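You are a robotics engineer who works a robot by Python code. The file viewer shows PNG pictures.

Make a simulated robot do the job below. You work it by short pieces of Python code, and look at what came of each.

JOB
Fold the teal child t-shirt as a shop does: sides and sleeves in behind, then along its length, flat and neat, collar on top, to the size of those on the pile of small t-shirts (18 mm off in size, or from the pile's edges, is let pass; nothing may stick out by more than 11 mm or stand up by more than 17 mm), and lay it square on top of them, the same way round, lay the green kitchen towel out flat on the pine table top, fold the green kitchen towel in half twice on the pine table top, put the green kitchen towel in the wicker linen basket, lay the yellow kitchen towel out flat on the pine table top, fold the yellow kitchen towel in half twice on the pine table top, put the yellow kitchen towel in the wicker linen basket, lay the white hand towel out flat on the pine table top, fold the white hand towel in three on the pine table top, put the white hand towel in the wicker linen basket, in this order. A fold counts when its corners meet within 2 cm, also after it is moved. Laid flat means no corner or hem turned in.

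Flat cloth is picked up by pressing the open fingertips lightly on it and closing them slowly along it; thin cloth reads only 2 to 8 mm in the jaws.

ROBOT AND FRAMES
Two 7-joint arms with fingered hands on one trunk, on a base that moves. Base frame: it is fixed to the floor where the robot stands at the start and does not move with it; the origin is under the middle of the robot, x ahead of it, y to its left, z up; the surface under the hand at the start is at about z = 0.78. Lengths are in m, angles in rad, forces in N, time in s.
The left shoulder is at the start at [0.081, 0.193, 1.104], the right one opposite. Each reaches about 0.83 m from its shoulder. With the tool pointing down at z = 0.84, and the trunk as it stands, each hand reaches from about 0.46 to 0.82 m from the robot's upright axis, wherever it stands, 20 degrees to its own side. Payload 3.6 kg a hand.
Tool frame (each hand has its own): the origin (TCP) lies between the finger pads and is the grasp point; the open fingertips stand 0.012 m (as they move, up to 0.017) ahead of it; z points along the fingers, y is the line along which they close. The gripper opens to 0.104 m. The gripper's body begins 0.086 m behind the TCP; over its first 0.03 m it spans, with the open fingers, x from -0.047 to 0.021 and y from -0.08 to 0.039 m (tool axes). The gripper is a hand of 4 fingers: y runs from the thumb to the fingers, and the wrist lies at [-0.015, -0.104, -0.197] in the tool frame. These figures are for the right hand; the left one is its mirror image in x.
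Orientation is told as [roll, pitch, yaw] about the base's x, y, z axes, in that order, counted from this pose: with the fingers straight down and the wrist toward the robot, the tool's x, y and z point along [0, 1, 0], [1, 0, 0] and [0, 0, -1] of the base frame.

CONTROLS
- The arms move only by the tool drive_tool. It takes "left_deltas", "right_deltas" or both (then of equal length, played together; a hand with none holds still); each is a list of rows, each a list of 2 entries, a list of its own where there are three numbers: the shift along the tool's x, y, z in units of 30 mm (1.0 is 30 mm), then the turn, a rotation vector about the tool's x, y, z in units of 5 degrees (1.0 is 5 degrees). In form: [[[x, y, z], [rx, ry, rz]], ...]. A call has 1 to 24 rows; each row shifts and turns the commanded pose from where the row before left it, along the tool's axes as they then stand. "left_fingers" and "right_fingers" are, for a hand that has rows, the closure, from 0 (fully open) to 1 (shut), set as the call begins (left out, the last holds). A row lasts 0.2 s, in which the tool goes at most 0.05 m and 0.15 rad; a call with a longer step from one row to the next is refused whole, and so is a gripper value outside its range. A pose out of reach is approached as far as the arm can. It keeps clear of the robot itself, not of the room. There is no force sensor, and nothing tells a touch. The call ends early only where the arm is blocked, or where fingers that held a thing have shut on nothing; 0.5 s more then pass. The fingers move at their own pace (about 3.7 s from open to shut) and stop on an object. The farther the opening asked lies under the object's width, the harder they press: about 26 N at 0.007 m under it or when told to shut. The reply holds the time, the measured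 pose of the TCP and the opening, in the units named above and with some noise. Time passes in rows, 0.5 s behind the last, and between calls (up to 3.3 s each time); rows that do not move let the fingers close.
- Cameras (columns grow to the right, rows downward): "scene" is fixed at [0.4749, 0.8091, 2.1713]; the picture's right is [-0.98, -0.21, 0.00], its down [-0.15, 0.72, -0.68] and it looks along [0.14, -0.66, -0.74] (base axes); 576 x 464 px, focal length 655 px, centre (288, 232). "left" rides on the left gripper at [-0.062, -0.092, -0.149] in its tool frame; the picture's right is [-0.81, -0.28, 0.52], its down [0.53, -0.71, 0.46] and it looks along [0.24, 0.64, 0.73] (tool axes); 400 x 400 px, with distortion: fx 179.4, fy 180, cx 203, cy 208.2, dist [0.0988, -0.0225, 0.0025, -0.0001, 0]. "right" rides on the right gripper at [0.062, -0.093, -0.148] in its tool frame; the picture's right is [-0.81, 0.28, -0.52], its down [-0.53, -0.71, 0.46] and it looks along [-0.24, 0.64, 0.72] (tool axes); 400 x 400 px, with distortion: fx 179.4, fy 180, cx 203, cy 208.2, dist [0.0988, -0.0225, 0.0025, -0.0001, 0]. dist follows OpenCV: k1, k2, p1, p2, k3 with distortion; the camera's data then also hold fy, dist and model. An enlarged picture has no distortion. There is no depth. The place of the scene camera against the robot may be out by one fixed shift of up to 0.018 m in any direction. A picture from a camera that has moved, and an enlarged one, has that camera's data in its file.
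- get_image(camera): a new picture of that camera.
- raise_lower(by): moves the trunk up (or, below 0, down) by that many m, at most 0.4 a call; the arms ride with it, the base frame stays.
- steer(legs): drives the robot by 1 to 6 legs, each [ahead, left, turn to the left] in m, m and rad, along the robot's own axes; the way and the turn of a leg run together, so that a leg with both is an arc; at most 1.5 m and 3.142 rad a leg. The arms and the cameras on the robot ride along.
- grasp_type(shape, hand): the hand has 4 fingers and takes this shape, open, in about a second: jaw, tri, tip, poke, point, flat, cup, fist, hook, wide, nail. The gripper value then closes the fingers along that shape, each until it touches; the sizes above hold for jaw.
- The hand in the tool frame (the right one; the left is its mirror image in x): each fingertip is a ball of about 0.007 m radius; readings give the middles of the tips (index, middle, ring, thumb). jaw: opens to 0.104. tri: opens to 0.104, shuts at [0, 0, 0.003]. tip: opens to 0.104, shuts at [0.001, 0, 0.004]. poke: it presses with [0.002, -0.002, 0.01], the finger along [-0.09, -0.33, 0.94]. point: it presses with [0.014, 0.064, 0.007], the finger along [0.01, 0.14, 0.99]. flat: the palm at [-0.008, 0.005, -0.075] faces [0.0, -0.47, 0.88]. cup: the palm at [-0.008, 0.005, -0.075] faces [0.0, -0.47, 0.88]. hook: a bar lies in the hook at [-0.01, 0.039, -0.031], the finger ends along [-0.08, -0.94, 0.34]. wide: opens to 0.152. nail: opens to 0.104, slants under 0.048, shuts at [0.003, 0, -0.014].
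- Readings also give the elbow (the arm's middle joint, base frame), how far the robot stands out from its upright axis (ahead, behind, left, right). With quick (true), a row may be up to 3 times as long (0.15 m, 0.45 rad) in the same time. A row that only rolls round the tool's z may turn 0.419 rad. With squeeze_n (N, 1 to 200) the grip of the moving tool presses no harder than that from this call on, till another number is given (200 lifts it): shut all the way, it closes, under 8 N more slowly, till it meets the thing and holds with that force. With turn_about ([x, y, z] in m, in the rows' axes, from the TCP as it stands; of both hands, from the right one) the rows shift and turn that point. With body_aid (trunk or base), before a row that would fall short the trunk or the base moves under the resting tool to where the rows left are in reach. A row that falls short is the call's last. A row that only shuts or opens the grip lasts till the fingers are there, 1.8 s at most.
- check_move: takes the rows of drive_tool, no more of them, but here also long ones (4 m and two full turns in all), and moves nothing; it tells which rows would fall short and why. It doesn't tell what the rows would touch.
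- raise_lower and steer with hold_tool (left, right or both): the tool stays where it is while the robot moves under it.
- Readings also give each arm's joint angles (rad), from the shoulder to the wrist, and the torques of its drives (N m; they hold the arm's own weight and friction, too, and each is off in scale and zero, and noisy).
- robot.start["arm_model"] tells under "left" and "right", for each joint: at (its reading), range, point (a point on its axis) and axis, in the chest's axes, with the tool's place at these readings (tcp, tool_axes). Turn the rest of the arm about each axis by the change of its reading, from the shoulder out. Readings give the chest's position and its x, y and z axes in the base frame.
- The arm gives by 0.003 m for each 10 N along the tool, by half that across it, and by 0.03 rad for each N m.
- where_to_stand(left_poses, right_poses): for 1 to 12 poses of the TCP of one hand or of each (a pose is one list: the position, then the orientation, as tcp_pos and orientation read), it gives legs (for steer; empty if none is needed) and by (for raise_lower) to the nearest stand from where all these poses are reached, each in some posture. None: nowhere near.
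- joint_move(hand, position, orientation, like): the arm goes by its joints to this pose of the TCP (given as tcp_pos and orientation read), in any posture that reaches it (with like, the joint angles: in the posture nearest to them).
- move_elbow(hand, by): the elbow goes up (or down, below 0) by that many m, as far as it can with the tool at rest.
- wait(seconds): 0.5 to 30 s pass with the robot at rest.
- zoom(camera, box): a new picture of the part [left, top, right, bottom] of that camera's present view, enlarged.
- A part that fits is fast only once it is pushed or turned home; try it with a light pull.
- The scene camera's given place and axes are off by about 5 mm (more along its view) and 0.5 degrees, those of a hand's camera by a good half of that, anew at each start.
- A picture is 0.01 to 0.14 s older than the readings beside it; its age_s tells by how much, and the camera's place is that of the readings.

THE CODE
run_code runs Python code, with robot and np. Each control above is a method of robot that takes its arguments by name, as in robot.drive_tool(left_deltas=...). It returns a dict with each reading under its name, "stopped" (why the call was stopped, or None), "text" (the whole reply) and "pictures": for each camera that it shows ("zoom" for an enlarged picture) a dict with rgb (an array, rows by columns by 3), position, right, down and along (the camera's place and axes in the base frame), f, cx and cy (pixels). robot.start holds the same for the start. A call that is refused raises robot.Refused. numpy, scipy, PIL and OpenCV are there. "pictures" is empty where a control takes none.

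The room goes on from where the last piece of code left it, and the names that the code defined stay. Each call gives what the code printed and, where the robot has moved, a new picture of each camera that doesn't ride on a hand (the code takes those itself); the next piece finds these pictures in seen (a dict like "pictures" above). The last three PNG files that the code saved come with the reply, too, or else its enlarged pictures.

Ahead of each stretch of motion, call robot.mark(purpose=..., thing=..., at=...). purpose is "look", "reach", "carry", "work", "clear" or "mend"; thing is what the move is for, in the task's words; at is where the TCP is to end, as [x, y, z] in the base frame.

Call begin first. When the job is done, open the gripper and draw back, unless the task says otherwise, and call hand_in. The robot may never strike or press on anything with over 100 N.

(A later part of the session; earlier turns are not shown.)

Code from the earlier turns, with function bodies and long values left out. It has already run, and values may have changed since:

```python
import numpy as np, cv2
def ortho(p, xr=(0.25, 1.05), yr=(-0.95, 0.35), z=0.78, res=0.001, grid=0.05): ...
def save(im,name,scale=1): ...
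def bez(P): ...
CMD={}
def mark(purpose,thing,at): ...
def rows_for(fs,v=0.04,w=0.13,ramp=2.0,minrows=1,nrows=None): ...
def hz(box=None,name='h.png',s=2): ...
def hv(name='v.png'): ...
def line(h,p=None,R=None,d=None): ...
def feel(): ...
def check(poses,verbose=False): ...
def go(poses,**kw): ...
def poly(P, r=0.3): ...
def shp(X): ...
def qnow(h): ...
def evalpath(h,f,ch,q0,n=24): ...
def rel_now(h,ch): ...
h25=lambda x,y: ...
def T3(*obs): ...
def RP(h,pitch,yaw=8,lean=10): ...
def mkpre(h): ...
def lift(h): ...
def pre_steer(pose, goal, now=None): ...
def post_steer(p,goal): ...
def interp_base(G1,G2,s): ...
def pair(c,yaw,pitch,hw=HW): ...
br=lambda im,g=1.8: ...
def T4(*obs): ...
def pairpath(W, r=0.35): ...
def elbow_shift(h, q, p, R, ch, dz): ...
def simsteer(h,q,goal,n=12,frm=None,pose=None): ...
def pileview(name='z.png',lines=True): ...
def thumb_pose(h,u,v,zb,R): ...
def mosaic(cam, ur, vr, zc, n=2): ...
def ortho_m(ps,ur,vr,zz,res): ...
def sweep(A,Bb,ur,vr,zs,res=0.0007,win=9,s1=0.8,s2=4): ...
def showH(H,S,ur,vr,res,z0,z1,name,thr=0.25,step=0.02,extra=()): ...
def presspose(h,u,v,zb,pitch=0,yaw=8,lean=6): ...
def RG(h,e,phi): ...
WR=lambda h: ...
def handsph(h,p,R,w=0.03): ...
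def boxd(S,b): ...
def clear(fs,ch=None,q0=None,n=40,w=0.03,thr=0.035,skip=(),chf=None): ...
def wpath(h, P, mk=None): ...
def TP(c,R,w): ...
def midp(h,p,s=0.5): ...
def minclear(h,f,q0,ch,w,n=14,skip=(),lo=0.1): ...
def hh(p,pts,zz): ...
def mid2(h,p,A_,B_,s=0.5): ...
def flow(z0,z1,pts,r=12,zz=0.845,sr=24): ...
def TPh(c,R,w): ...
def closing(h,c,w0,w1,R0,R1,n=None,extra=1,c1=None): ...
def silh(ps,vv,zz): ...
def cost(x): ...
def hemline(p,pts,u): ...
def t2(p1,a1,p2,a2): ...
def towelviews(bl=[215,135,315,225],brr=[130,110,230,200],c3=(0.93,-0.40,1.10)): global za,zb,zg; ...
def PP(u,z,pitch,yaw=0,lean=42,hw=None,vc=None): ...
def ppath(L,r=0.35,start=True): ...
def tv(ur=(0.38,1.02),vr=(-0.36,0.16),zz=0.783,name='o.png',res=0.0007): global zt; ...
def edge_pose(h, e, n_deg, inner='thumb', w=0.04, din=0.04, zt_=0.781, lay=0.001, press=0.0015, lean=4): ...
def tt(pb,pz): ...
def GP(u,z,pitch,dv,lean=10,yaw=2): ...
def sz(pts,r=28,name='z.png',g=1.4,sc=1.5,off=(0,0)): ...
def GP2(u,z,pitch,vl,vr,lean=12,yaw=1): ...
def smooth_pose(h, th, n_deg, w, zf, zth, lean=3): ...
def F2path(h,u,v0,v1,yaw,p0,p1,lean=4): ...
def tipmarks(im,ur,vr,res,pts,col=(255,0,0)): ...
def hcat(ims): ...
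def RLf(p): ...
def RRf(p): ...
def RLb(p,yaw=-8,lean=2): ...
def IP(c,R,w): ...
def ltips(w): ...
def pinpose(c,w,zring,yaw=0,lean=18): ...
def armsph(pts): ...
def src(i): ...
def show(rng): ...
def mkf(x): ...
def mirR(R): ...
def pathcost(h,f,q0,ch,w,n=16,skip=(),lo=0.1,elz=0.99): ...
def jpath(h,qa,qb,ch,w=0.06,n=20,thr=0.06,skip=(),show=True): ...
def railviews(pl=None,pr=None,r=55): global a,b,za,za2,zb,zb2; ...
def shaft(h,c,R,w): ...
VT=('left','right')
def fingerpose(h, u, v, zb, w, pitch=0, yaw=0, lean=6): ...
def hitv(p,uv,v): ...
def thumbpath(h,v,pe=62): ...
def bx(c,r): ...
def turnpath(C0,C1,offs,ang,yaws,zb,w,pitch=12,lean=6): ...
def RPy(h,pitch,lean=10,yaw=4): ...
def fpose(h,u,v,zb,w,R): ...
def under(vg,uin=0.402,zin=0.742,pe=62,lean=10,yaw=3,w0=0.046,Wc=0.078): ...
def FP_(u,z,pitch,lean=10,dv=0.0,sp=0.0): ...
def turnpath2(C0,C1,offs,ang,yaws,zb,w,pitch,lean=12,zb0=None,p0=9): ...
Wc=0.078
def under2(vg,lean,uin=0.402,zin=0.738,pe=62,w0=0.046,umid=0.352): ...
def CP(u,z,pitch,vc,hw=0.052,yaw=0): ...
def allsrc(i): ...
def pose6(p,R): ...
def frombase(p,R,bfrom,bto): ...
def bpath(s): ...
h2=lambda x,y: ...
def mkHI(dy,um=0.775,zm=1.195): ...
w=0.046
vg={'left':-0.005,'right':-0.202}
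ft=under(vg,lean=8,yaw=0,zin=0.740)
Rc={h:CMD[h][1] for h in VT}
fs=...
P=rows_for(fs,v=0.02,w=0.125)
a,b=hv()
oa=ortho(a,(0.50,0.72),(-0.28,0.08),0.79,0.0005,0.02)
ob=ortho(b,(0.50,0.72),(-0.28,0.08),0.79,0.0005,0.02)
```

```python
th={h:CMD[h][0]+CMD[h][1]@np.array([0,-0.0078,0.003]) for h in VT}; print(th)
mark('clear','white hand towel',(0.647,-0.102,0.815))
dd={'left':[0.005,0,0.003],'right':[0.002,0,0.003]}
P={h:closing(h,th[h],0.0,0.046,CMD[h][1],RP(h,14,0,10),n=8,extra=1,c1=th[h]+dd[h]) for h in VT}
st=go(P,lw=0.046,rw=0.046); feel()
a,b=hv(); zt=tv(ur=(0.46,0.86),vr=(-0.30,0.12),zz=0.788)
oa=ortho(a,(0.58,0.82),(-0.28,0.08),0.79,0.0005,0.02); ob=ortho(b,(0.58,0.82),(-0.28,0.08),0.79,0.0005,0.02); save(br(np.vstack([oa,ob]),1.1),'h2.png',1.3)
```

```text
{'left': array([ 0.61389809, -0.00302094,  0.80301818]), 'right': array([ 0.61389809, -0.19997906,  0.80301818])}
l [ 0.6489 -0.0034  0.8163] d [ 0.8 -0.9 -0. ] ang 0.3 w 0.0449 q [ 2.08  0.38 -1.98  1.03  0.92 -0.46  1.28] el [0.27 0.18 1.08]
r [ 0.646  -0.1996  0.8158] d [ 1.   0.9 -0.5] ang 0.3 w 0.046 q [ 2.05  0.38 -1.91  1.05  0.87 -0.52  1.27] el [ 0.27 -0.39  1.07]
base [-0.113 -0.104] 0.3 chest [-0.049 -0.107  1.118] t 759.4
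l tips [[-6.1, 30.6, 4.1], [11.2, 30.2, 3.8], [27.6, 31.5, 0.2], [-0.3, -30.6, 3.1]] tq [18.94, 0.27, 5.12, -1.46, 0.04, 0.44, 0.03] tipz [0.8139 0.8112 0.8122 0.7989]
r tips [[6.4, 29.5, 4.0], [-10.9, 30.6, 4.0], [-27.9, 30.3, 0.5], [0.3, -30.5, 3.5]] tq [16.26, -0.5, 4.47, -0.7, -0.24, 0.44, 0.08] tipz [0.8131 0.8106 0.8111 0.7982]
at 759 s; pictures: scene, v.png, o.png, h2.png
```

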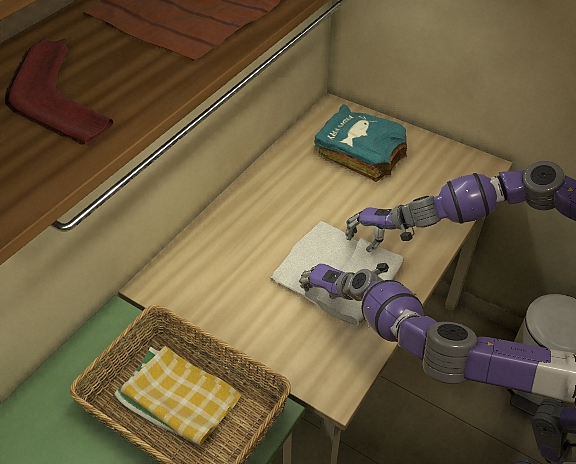

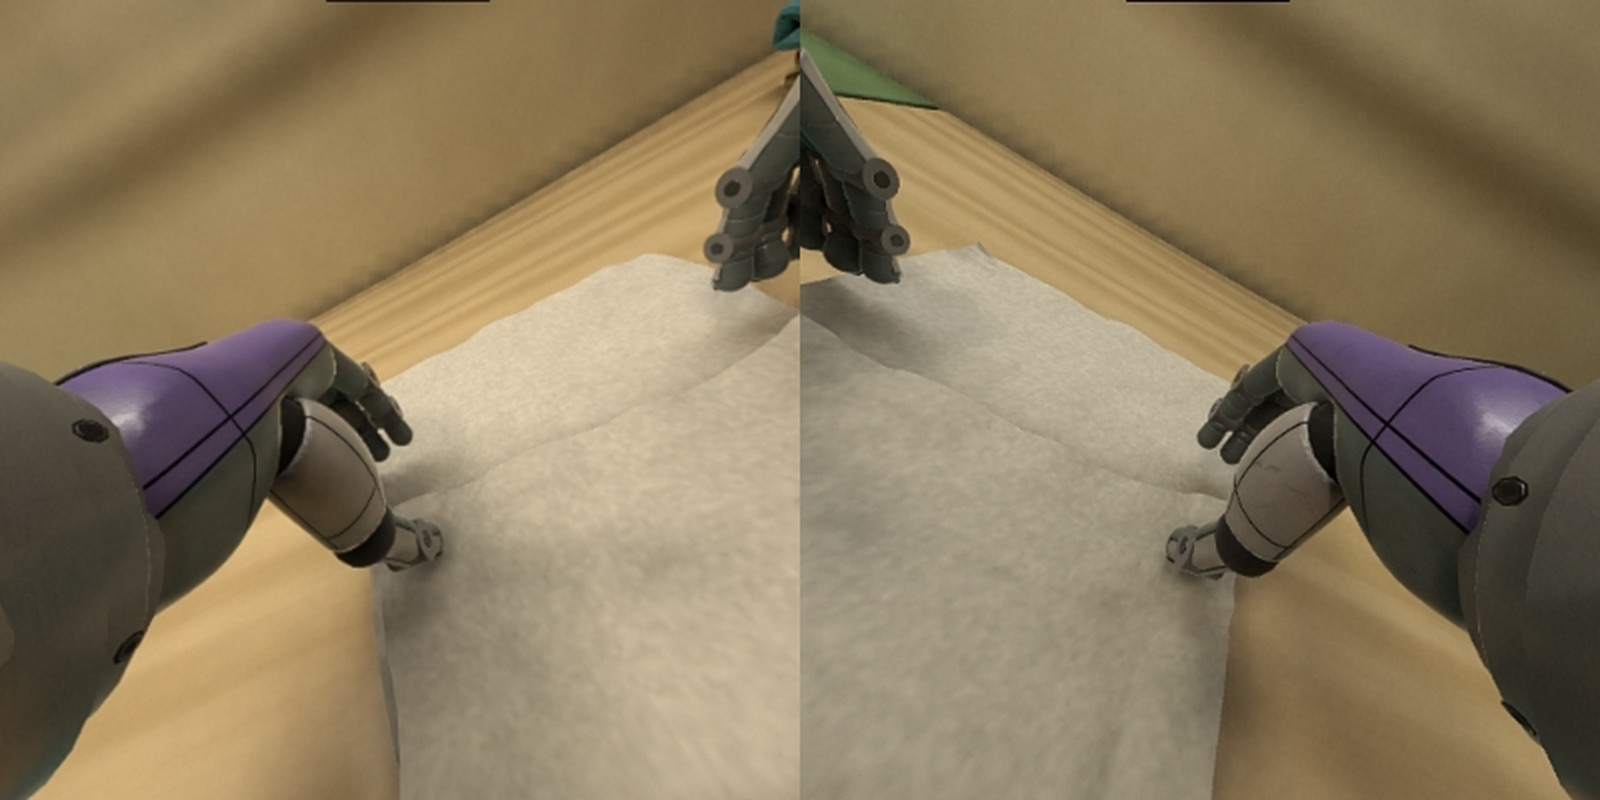

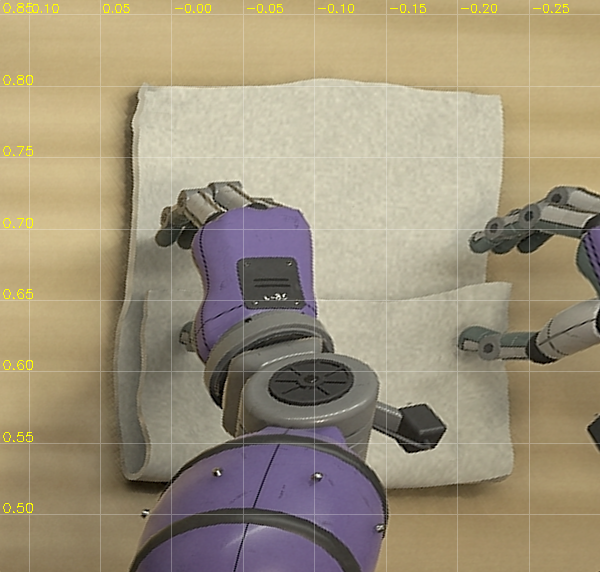

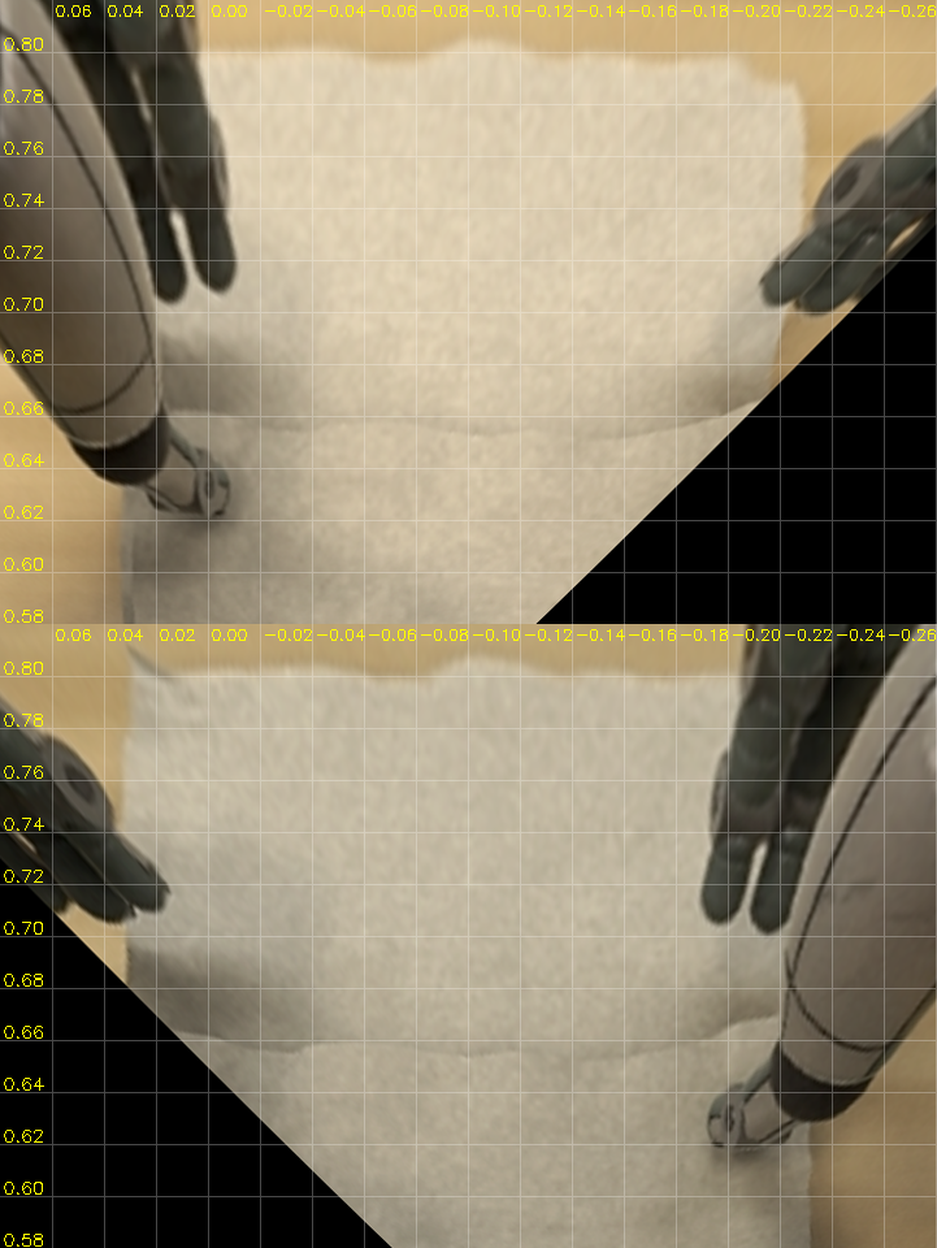

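```python
vg={'left':-0.002,'right':-0.203}; uh={'left':0.522,'right':0.519}
PR={h:fpose(h,uh[h]+0.047,vg[h],0.7812,w,RPy(h,-5)) for h in VT}
DR={h:fpose(h,0.428,vg[h],0.7812,w,RPy(h,-5)) for h in VT}
fs={h:poly([CMD[h],(CMD[h][0]+[-0.01,0,0.028],CMD[h][1]),(PR[h][0]+[0,0,0.045],PR[h][1]),PR[h]],0.5) for h in VT}
q=clear(fs,w=w,skip=('table',)); q=clear({h:bez([PR[h],DR[h]]) for h in VT},q0=q,w=w,skip=('table',))
mark('reach','white hand towel',(0.539,-0.102,0.797))
st=go(rows_for(fs,v=0.02),quiet=True); feel()
a,b=hv(); zt=tv(ur=(0.46,0.86),vr=(-0.30,0.12),zz=0.788)
oa=ortho(a,(0.58,0.82),(-0.28,0.08),0.79,0.0005,0.02); ob=ortho(b,(0.58,0.82),(-0.28,0.08),0.79,0.0005,0.02); save(br(np.vstack([oa,ob]),1.1),'h2.png',1.3)
```

```text
left err 0.0 margin 0.53 (1.0, 3) q [ 2.19  0.54 -2.03  1.37  1.31 -0.66  1.04] el [0.25 0.22 1.11] | 
right err 0.0 margin 0.61 (1.0, 3) q [ 2.14  0.55 -1.95  1.39  1.24 -0.71  1.06] el [ 0.25 -0.44  1.1 ] | 
  arms apart 0.071@0.00 #12 #12
left err 0.0 margin 0.48 (1.0, 4) q [ 2.23  0.81 -2.07  2.03  0.83 -0.87  1.56] el [0.2  0.29 1.12] | 
right err 0.0 margin 0.48 (1.0, 4) q [ 2.16  0.81 -1.99  2.03  0.83 -0.92  1.54] el [ 0.2  -0.51  1.1 ] | 
  arms apart 0.093@1.00 #12 #12
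l tips [[-6.1, 30.6, 4.1], [11.1, 29.1, 2.3], [26.5, 29.8, 0.3], [-0.3, -30.6, 3.1]] tq [14.45, -0.48, 3.57, -0.31, 0.21, 0.09, 0.11] tipz [0.7876 0.7864 0.7855 0.7923]
r tips [[6.4, 29.5, 4.0], [-11.1, 29.4, 3.0], [-27.1, 30.4, 0.0], [0.3, -30.5, 3.5]] tq [10.94, -0.1, 3.62, 0.46, 0.21, 0.01, 0.05] tipz [0.788  0.7859 0.786  0.7923]
at 762 s; pictures: scene, v.png, o.png, h2.png
```

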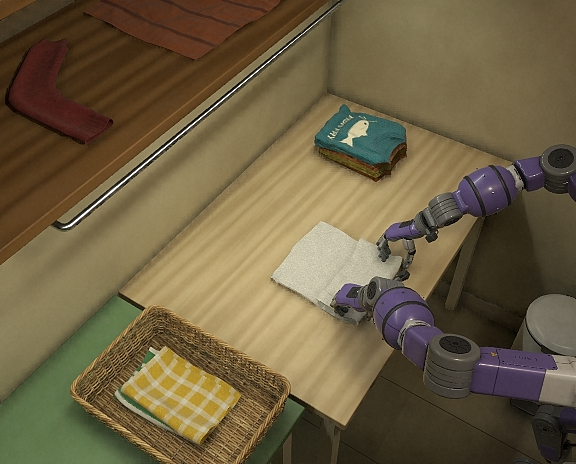

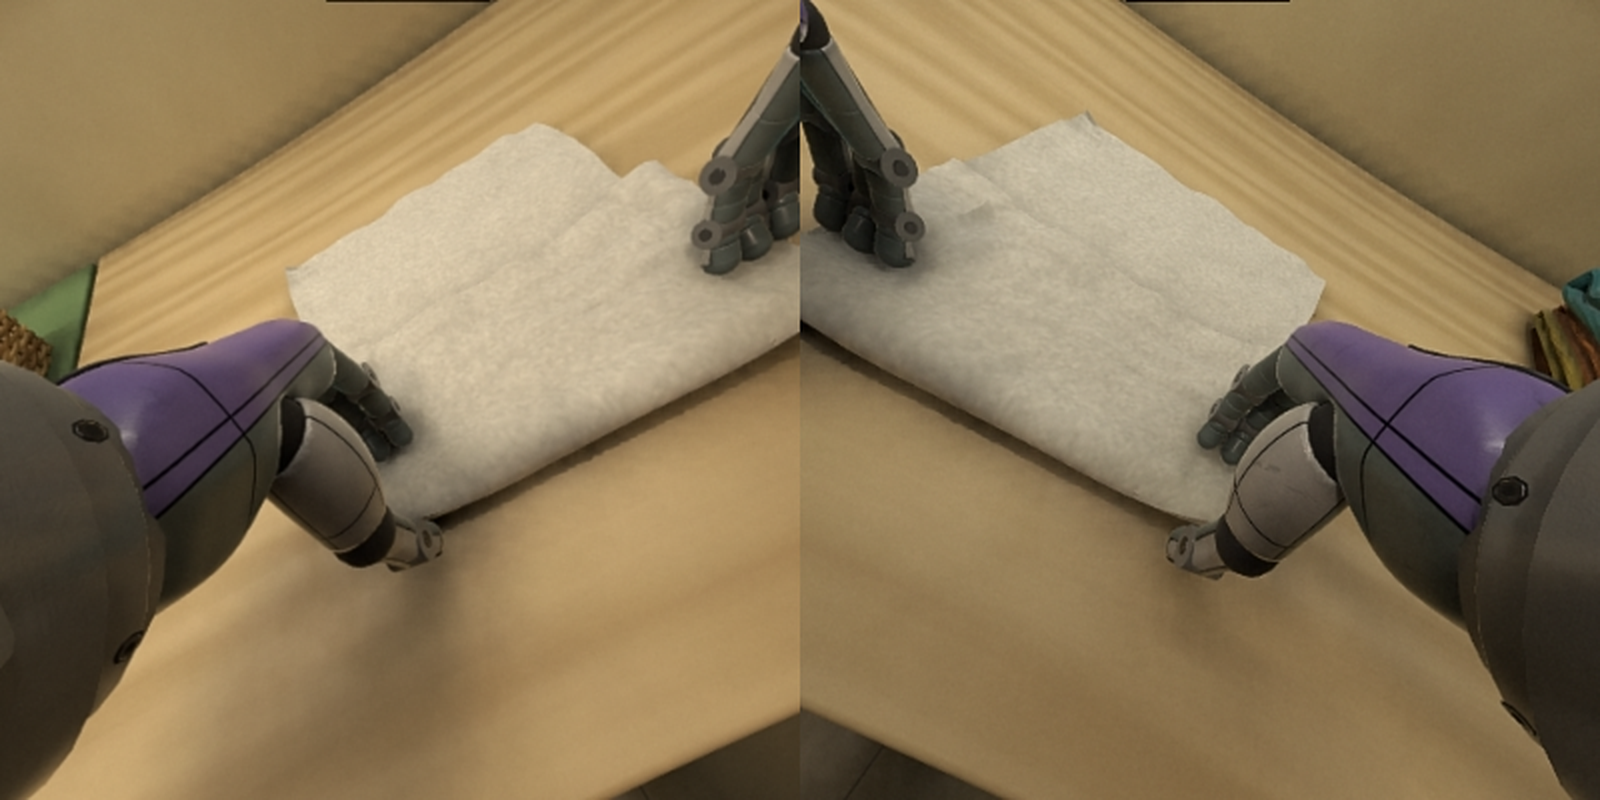

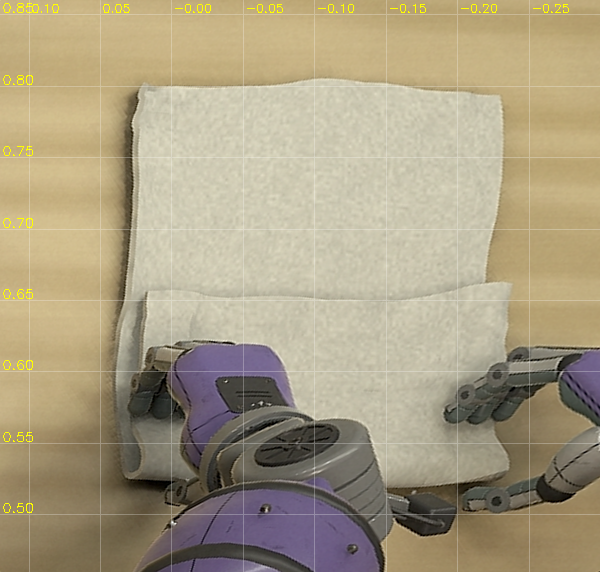

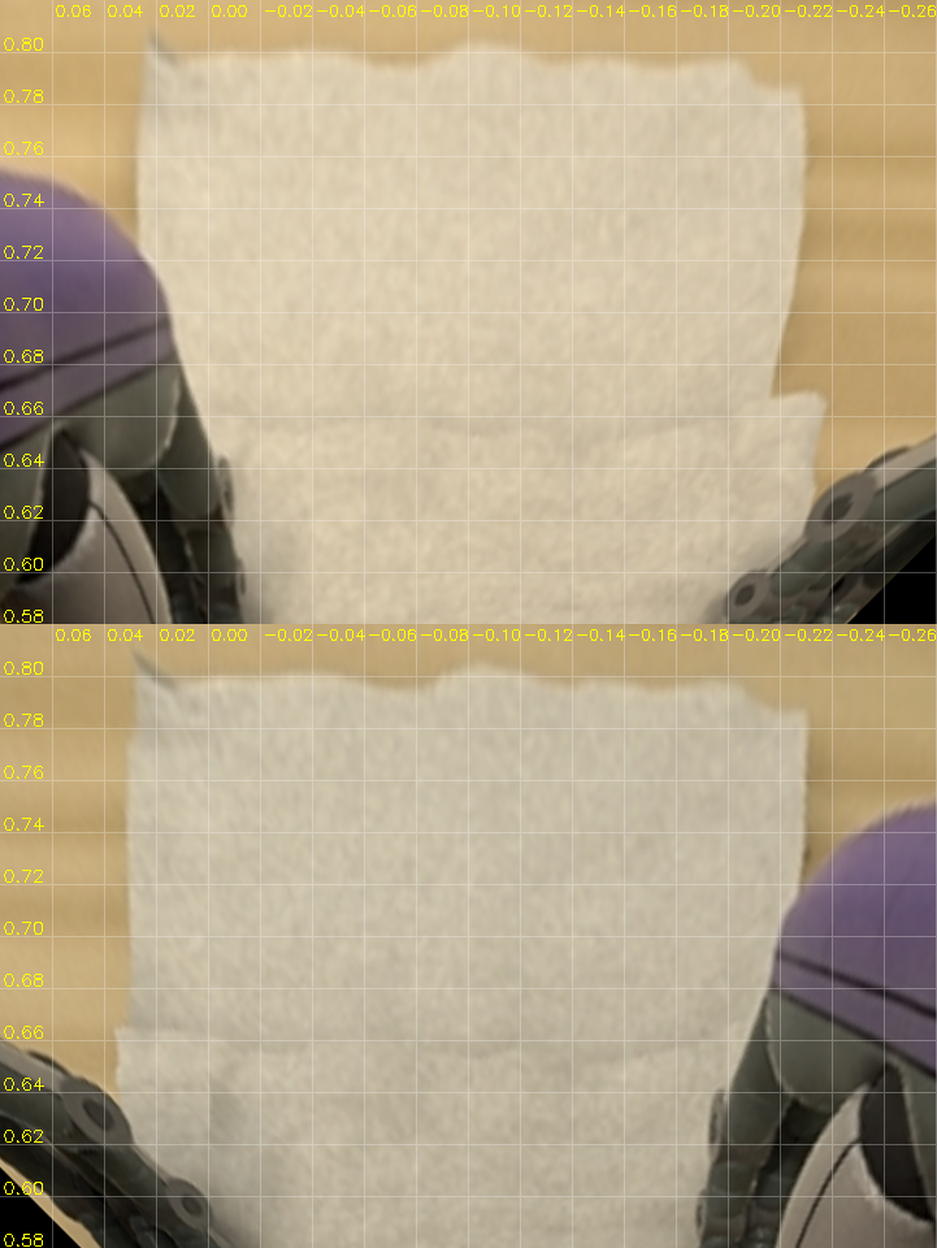

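```python
DR={h:fpose(h,0.428,vg[h],0.7822,w,RPy(h,-5)) for h in VT}
mark('work','white hand towel',(0.398,-0.102,0.798))
st=go(rows_for({h:line(h,*DR[h]) for h in VT},v=0.018)); feel()
a,b=hv(); zt=tv(ur=(0.34,0.72),vr=(-0.30,0.12),zz=0.788,res=0.0005)
```

```text
l [ 4.015e-01 -3.000e-04  8.006e-01] d [ 3.1 -1.1  2.6] ang 1.0 w 0.046 q [ 2.25  0.81 -2.09  2.03  0.82 -0.85  1.57] el [0.2  0.29 1.12]
r [ 0.4009 -0.2052  0.8006] d [2.5 0.6 2.6] ang 0.6 w 0.0464 q [ 2.17  0.81 -1.99  2.03  0.82 -0.92  1.54] el [ 0.2  -0.51  1.1 ]
base [-0.113 -0.104] 0.3 chest [-0.05  -0.107  1.118] t 764.6
l tips [[-6.1, 30.6, 4.1], [11.2, 30.0, 3.6], [27.3, 29.4, 0.4], [-0.3, -30.6, 3.1]] tq [10.47, -0.27, 2.47, 0.97, 0.83, -0.1, -0.01] tipz [0.7885 0.7859 0.7862 0.7928]
r tips [[6.4, 29.5, 4.0], [-11.1, 30.6, 3.8], [-28.7, 30.2, -0.3], [0.3, -30.5, 3.5]] tq [8.77, -0.35, 3.18, 2.58, 0.54, 0.05, 0.08] tipz [0.7885 0.7856 0.7865 0.7926]
at 765 s; pictures: scene, v.png, o.png
```

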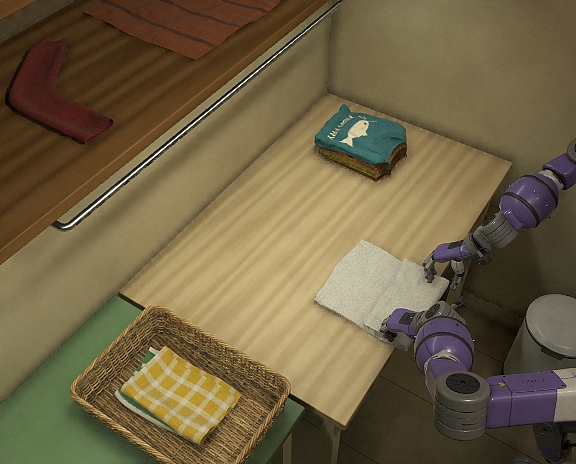

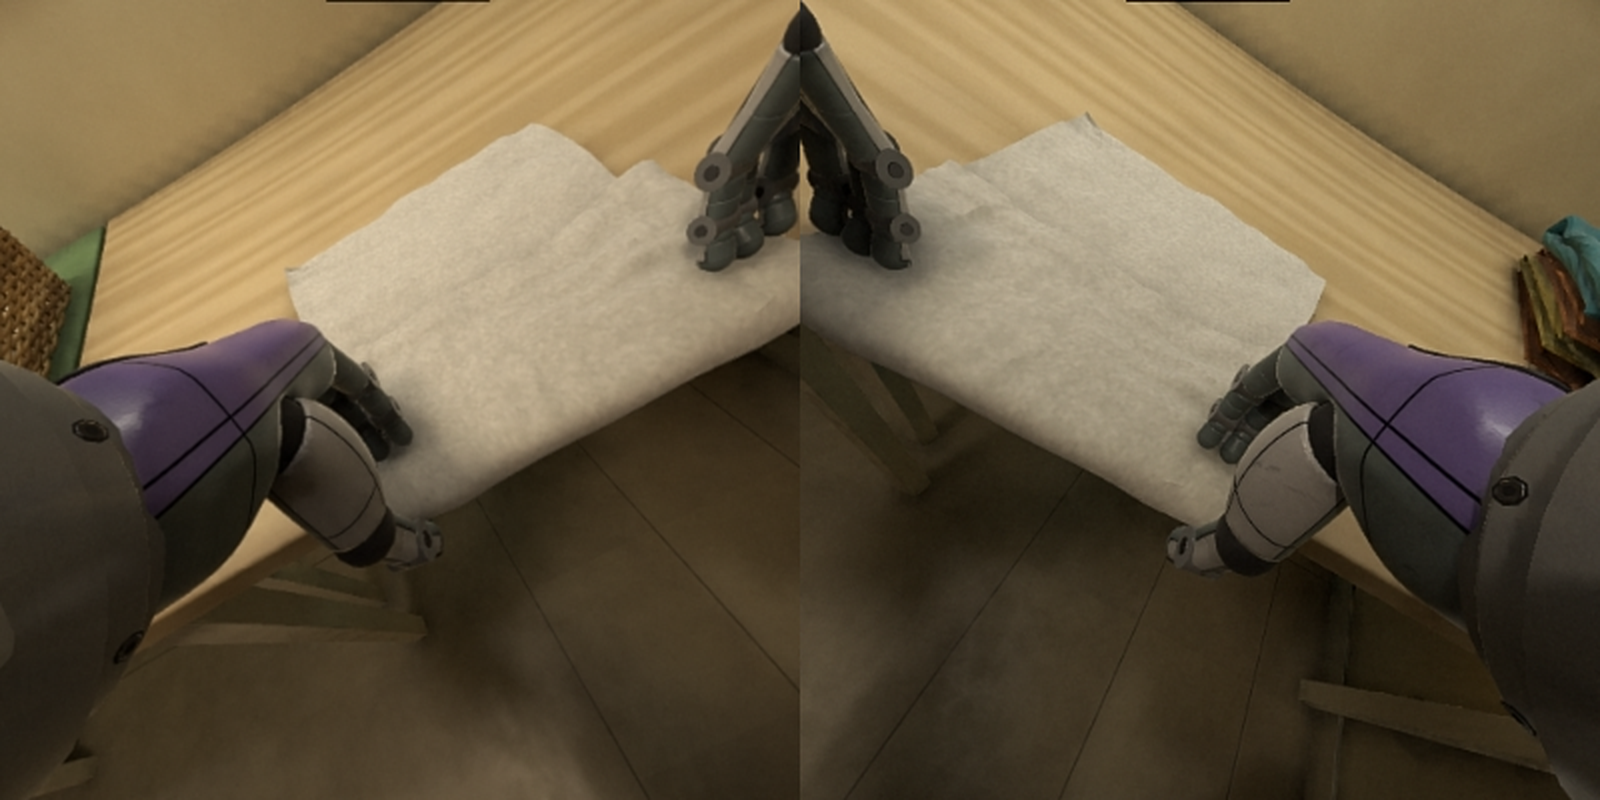

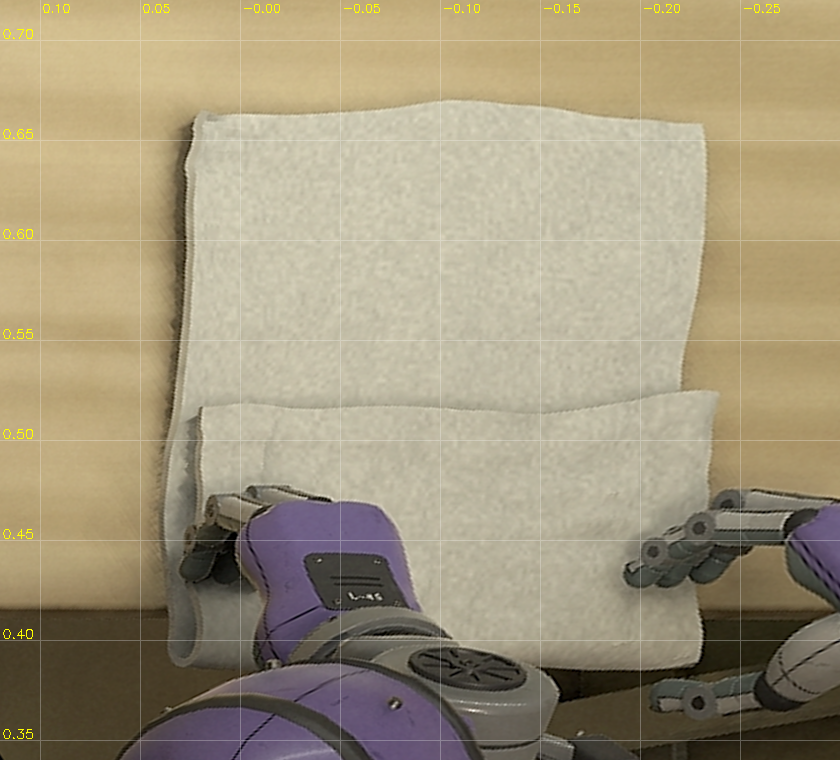

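```python
st=go(rows_for({h:line(h,d=[-0.005,0,0.0003]) for h in VT},v=0.008),quiet=True)
vg={'left':0.001,'right':-0.204}
def under3(vg,uin=0.402,zin=0.740,pe=62,lean=8,w0=0.046,Wc=0.078):
    ft={}
    for h in vg:
        c0=CMD[h][0]+CMD[h][1]@np.array([0,-w0/2-0.0078,0.003]); v=vg[h]
        g=poly([(c0,CMD[h][1]),(np.array([c0[0]-0.012,c0[1],c0[2]+0.014]),RP(h,12,0,lean)),(np.array([0.350,v,zin+0.003]),RP(h,52,0,lean)),(np.array([uin,v,zin]),RP(h,pe,0,lean))],0.45)
        ft[h]=(lambda s,g=g:TPh(*g(s),min(Wc,w0+s*0.07)))
    return ft
ft=under3(vg)
q=clear(ft,w=Wc,thr=0.03)
for s in np.linspace(0,1,13):
    p,R=ft['left'](s); ww=min(Wc,w+s*0.07); print((p+R@[0,-ww/2-0.008,0.003])[[0,2]].round(3),(p+R@[0,ww/2+0.007,0.004])[[0,2]].round(3),end=' | ')
P=rows_for(ft,v=0.02,w=0.125); print(len(P['left']))
mark('reach','white hand towel',(0.405,-0.102,0.79))
st=go(P,lw=Wc,rw=Wc)
a,b=hz([120,160,280,320]); zt=tv(ur=(0.34,0.72),vr=(-0.30,0.12),zz=0.788,res=0.0005)
```

```text
left err 0.0 margin 0.22 (0.38, 4) q [ 1.66  0.66 -2.2   1.87 -0.96 -1.61  2.3 ] el [0.19 0.26 0.97] | table 0.000@0.00#1
right err 0.0 margin 0.22 (0.38, 4) q [ 1.62  0.65 -2.15  1.86 -0.97 -1.6   2.26] el [ 0.19 -0.47  0.97] | table 0.000@0.00#1
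  arms apart 0.068@0.97 #12 #12
[0.362 0.798] [0.423 0.792] | [0.36  0.801] [0.426 0.799] | [0.357 0.804] [0.429 0.807] | [0.353 0.807] [0.431 0.818] | [0.351 0.798] [0.431 0.824] | [0.35 0.78] [0.428 0.825] | [0.35  0.777] [0.429 0.826] | [0.35  0.775] [0.428 0.825] | [0.353 0.757] [0.42  0.821] | [0.363 0.744] [0.419 0.818] | [0.378 0.741] [0.429 0.819] | [0.39  0.741] [0.438 0.82 ] | [0.402 0.74 ] [0.446 0.821] | 12
l [4.231e-01 5.000e-04 7.820e-01] d [ 1.7 -0.9 -0.7] ang 0.1 w 0.078 q [ 1.61  0.69 -2.13  1.86 -0.99 -1.57  2.27] el [0.18 0.26 0.97]
r [ 0.4222 -0.2042  0.7814] d [ 0.9  0.2 -1.3] ang 0.2 w 0.0784 q [ 1.58  0.67 -2.09  1.86 -1.   -1.57  2.24] el [ 0.18 -0.47  0.96]
base [-0.113 -0.104] 0.3 chest [-0.049 -0.107  1.118] t 768.5
at 769 s; pictures: scene, h.png, o.png
```

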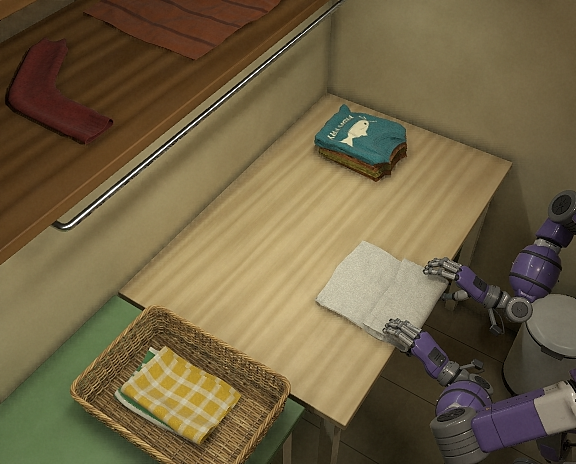

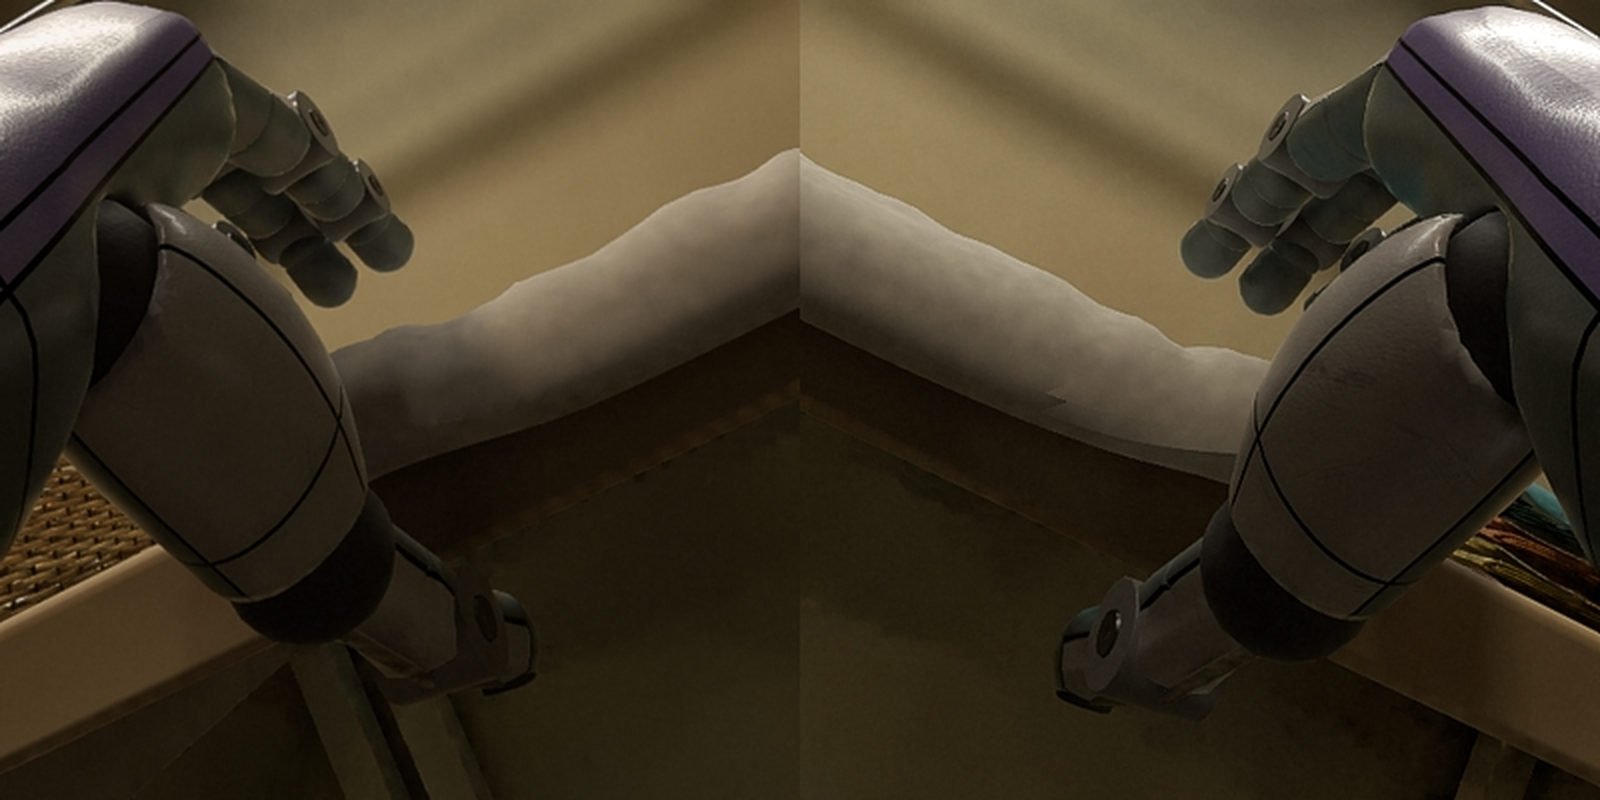

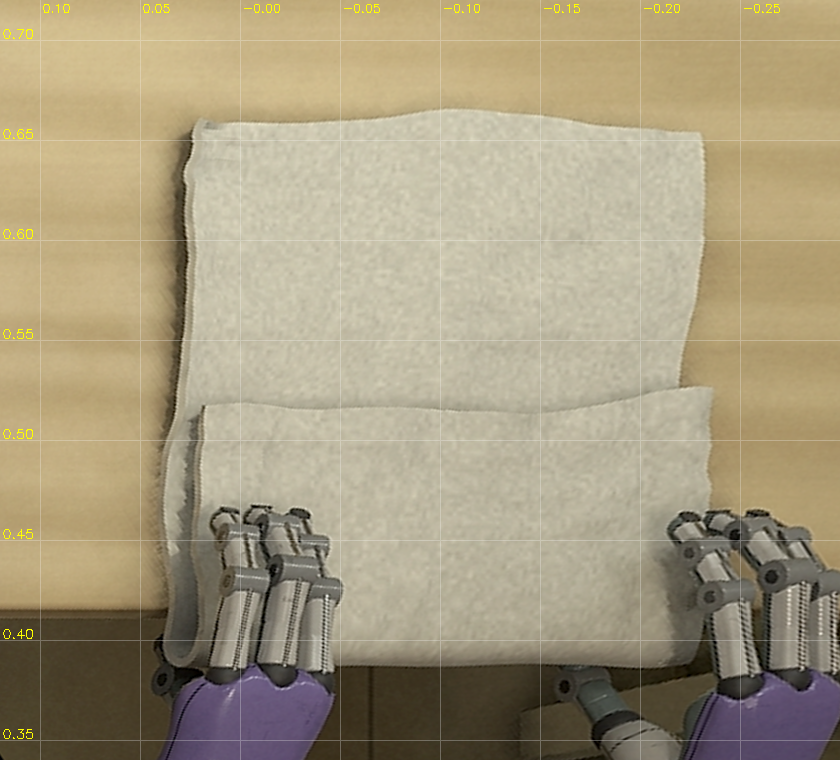

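```python
Rc={h:CMD[h][1] for h in VT}
P={h:closing(h,(0.402,vg[h],0.740),Wc,0.024,Rc[h],Rc[h],extra=0,c1=(0.402,vg[h],0.771))+closing(h,(0.402,vg[h],0.771),0.024,0.002,Rc[h],Rc[h],n=4,extra=2,c1=(0.401,vg[h],0.782)) for h in VT}
st=go(P,lw=0.0,rw=0.0,quiet=True); feel()
a,b=hz([120,160,280,320]); zt=tv(ur=(0.34,0.72),vr=(-0.30,0.12),zz=0.788,res=0.0005)
zf=sz([(0.40,0.015,0.79)],r=24,g=1.2,sc=1.3,name='z0.png')
```

```text
l tips [[-6.5, 3.6, 4.8], [14.6, 4.3, 4.9], [28.0, 1.4, 0.3], [0.4, -10.8, 3.5]] tq [9.46, 2.86, 2.46, 2.61, 0.18, -0.18, 0.06] tipz [0.7856 0.7848 0.7835 0.773 ]
r tips [[7.6, 5.0, 5.3], [-12.0, 7.3, 5.7], [-26.3, -0.2, 0.5], [-0.1, -10.7, 3.8]] tq [7.1, 1.73, 2.74, 3.81, -0.08, -0.27, 0.07] tipz [0.7866 0.7872 0.782  0.7729]
at 772 s; pictures: scene, h.png, o.png, z0.png
```

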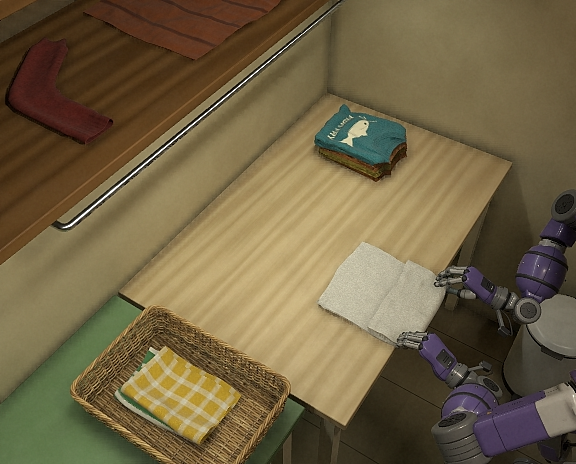

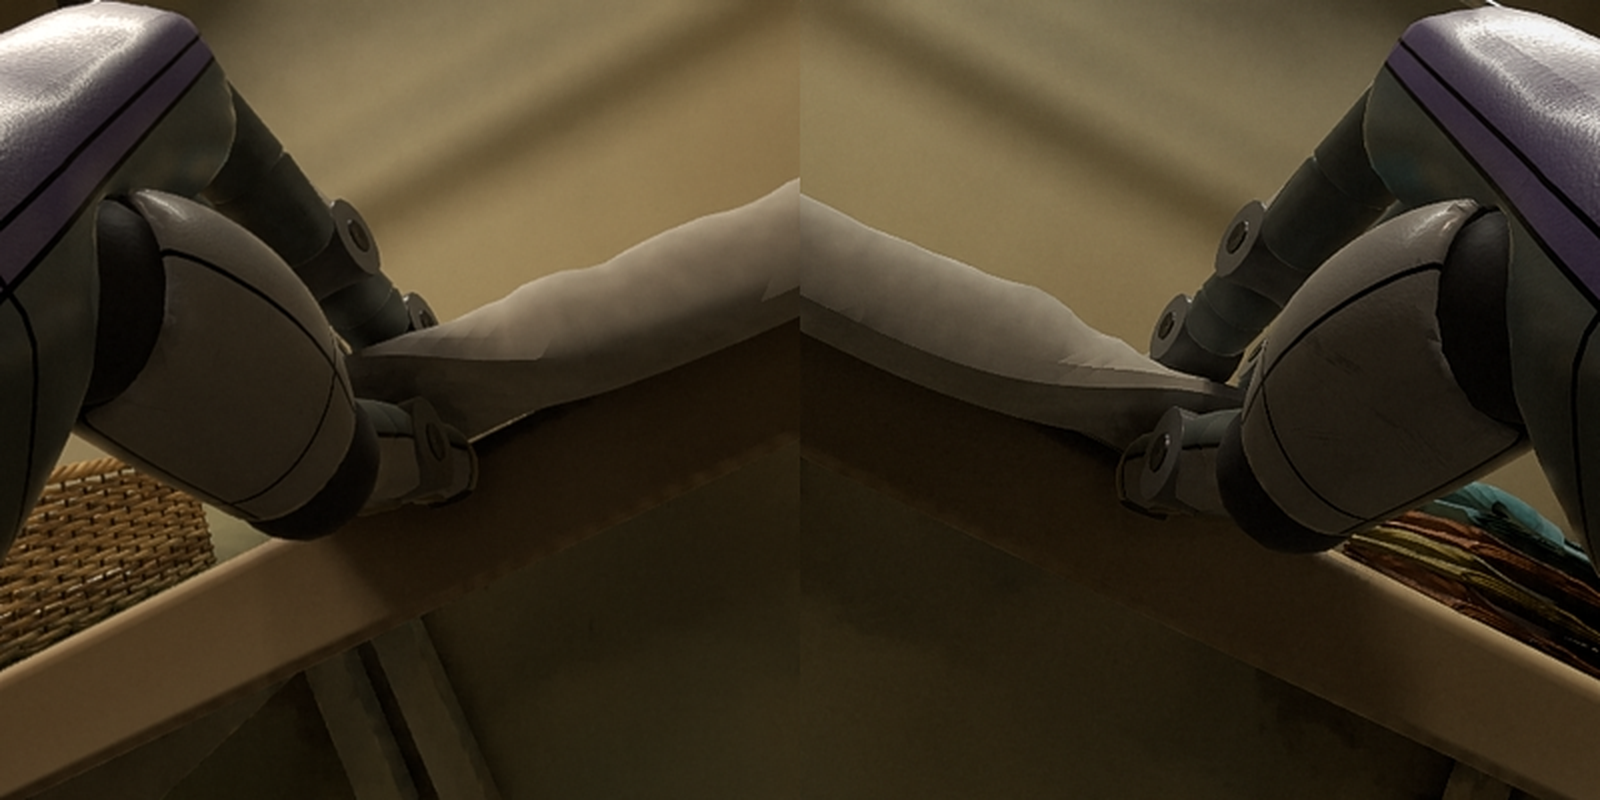

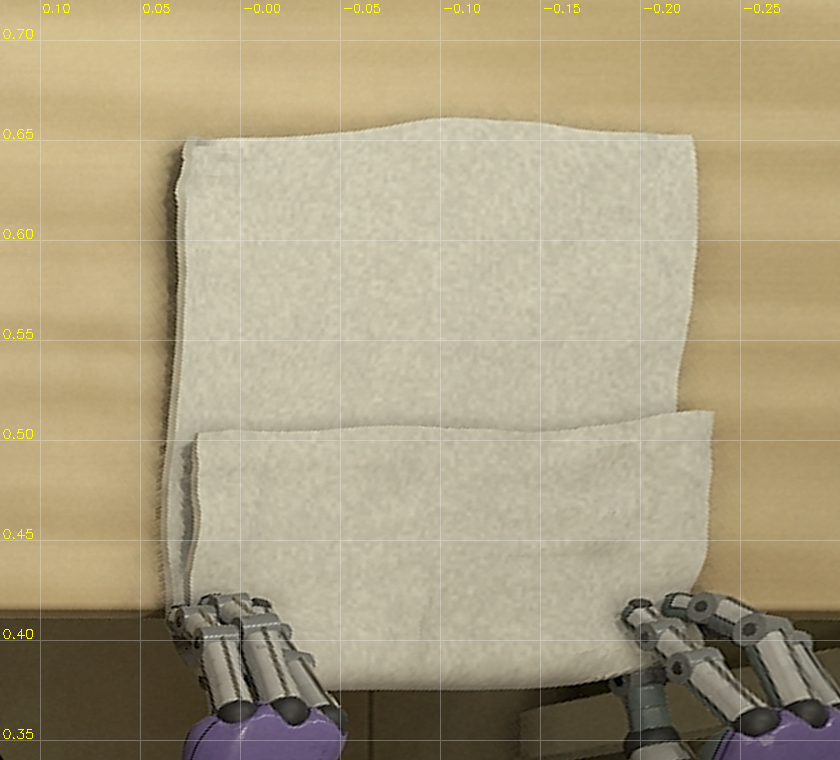

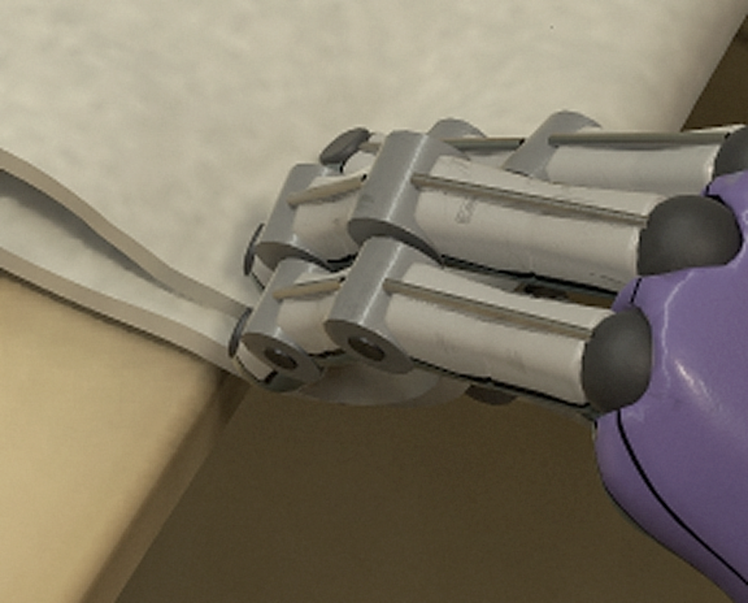

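```python
fs=ppath([FP_(0.44,0.826,32,9),FP_(0.478,0.862,10,10,0.001),FP_(0.513,0.880,-2,10,0.002)],0.45)
q=clear(fs,w=0,thr=0.03,skip=('table',))
mark('work','white hand towel',(0.62,-0.098,0.808))
st=go(rows_for(fs,v=0.02,w=0.125)); feel()
a,b=hv(); zf=sz([(0.53,0.028,0.82)],r=42,g=1.1,sc=1.6,name='z0.png')
```

```text
left err 0.0 margin 0.35 (0.28, 4) q [ 2.35  0.66 -1.98  1.65  1.2  -0.84  1.25] el [0.23 0.26 1.15] | 
right err 0.0 margin 0.35 (0.28, 4) q [ 2.28  0.65 -1.88  1.65  1.15 -0.91  1.26] el [ 0.23 -0.47  1.14] | 
  arms apart 0.068@0.00 #12 #12
l [0.5145 0.0019 0.8793] d [ 1.5 -1.1 -0.7] ang 0.2 w 0.0 q [ 2.32  0.66 -1.95  1.64  1.19 -0.85  1.24] el [0.23 0.26 1.15]
r [ 0.5141 -0.2011  0.8797] d [ 1.1  0.9 -0.3] ang 0.2 w 0.0 q [ 2.28  0.64 -1.89  1.64  1.15 -0.91  1.27] el [ 0.23 -0.46  1.14]
base [-0.113 -0.104] 0.3 chest [-0.05  -0.107  1.12 ] t 775.3
l tips [[-8.4, 2.8, 4.0], [13.3, 2.5, 5.4], [28.6, 0.1, -0.1], [-0.5, -12.8, 4.2]] tq [16.35, 0.03, 6.41, -0.63, -0.18, 0.35, 0.11] tipz [0.8698 0.8645 0.8673 0.8687]
r tips [[4.1, 2.2, 4.4], [-12.2, 2.6, 5.1], [-26.3, -0.2, 0.5], [-1.3, -13.7, 4.1]] tq [13.28, -0.97, 5.6, -0.28, -0.35, 0.42, 0.06] tipz [0.869  0.8655 0.8677 0.8689]
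at 776 s; pictures: scene, v.png, z0.png
```

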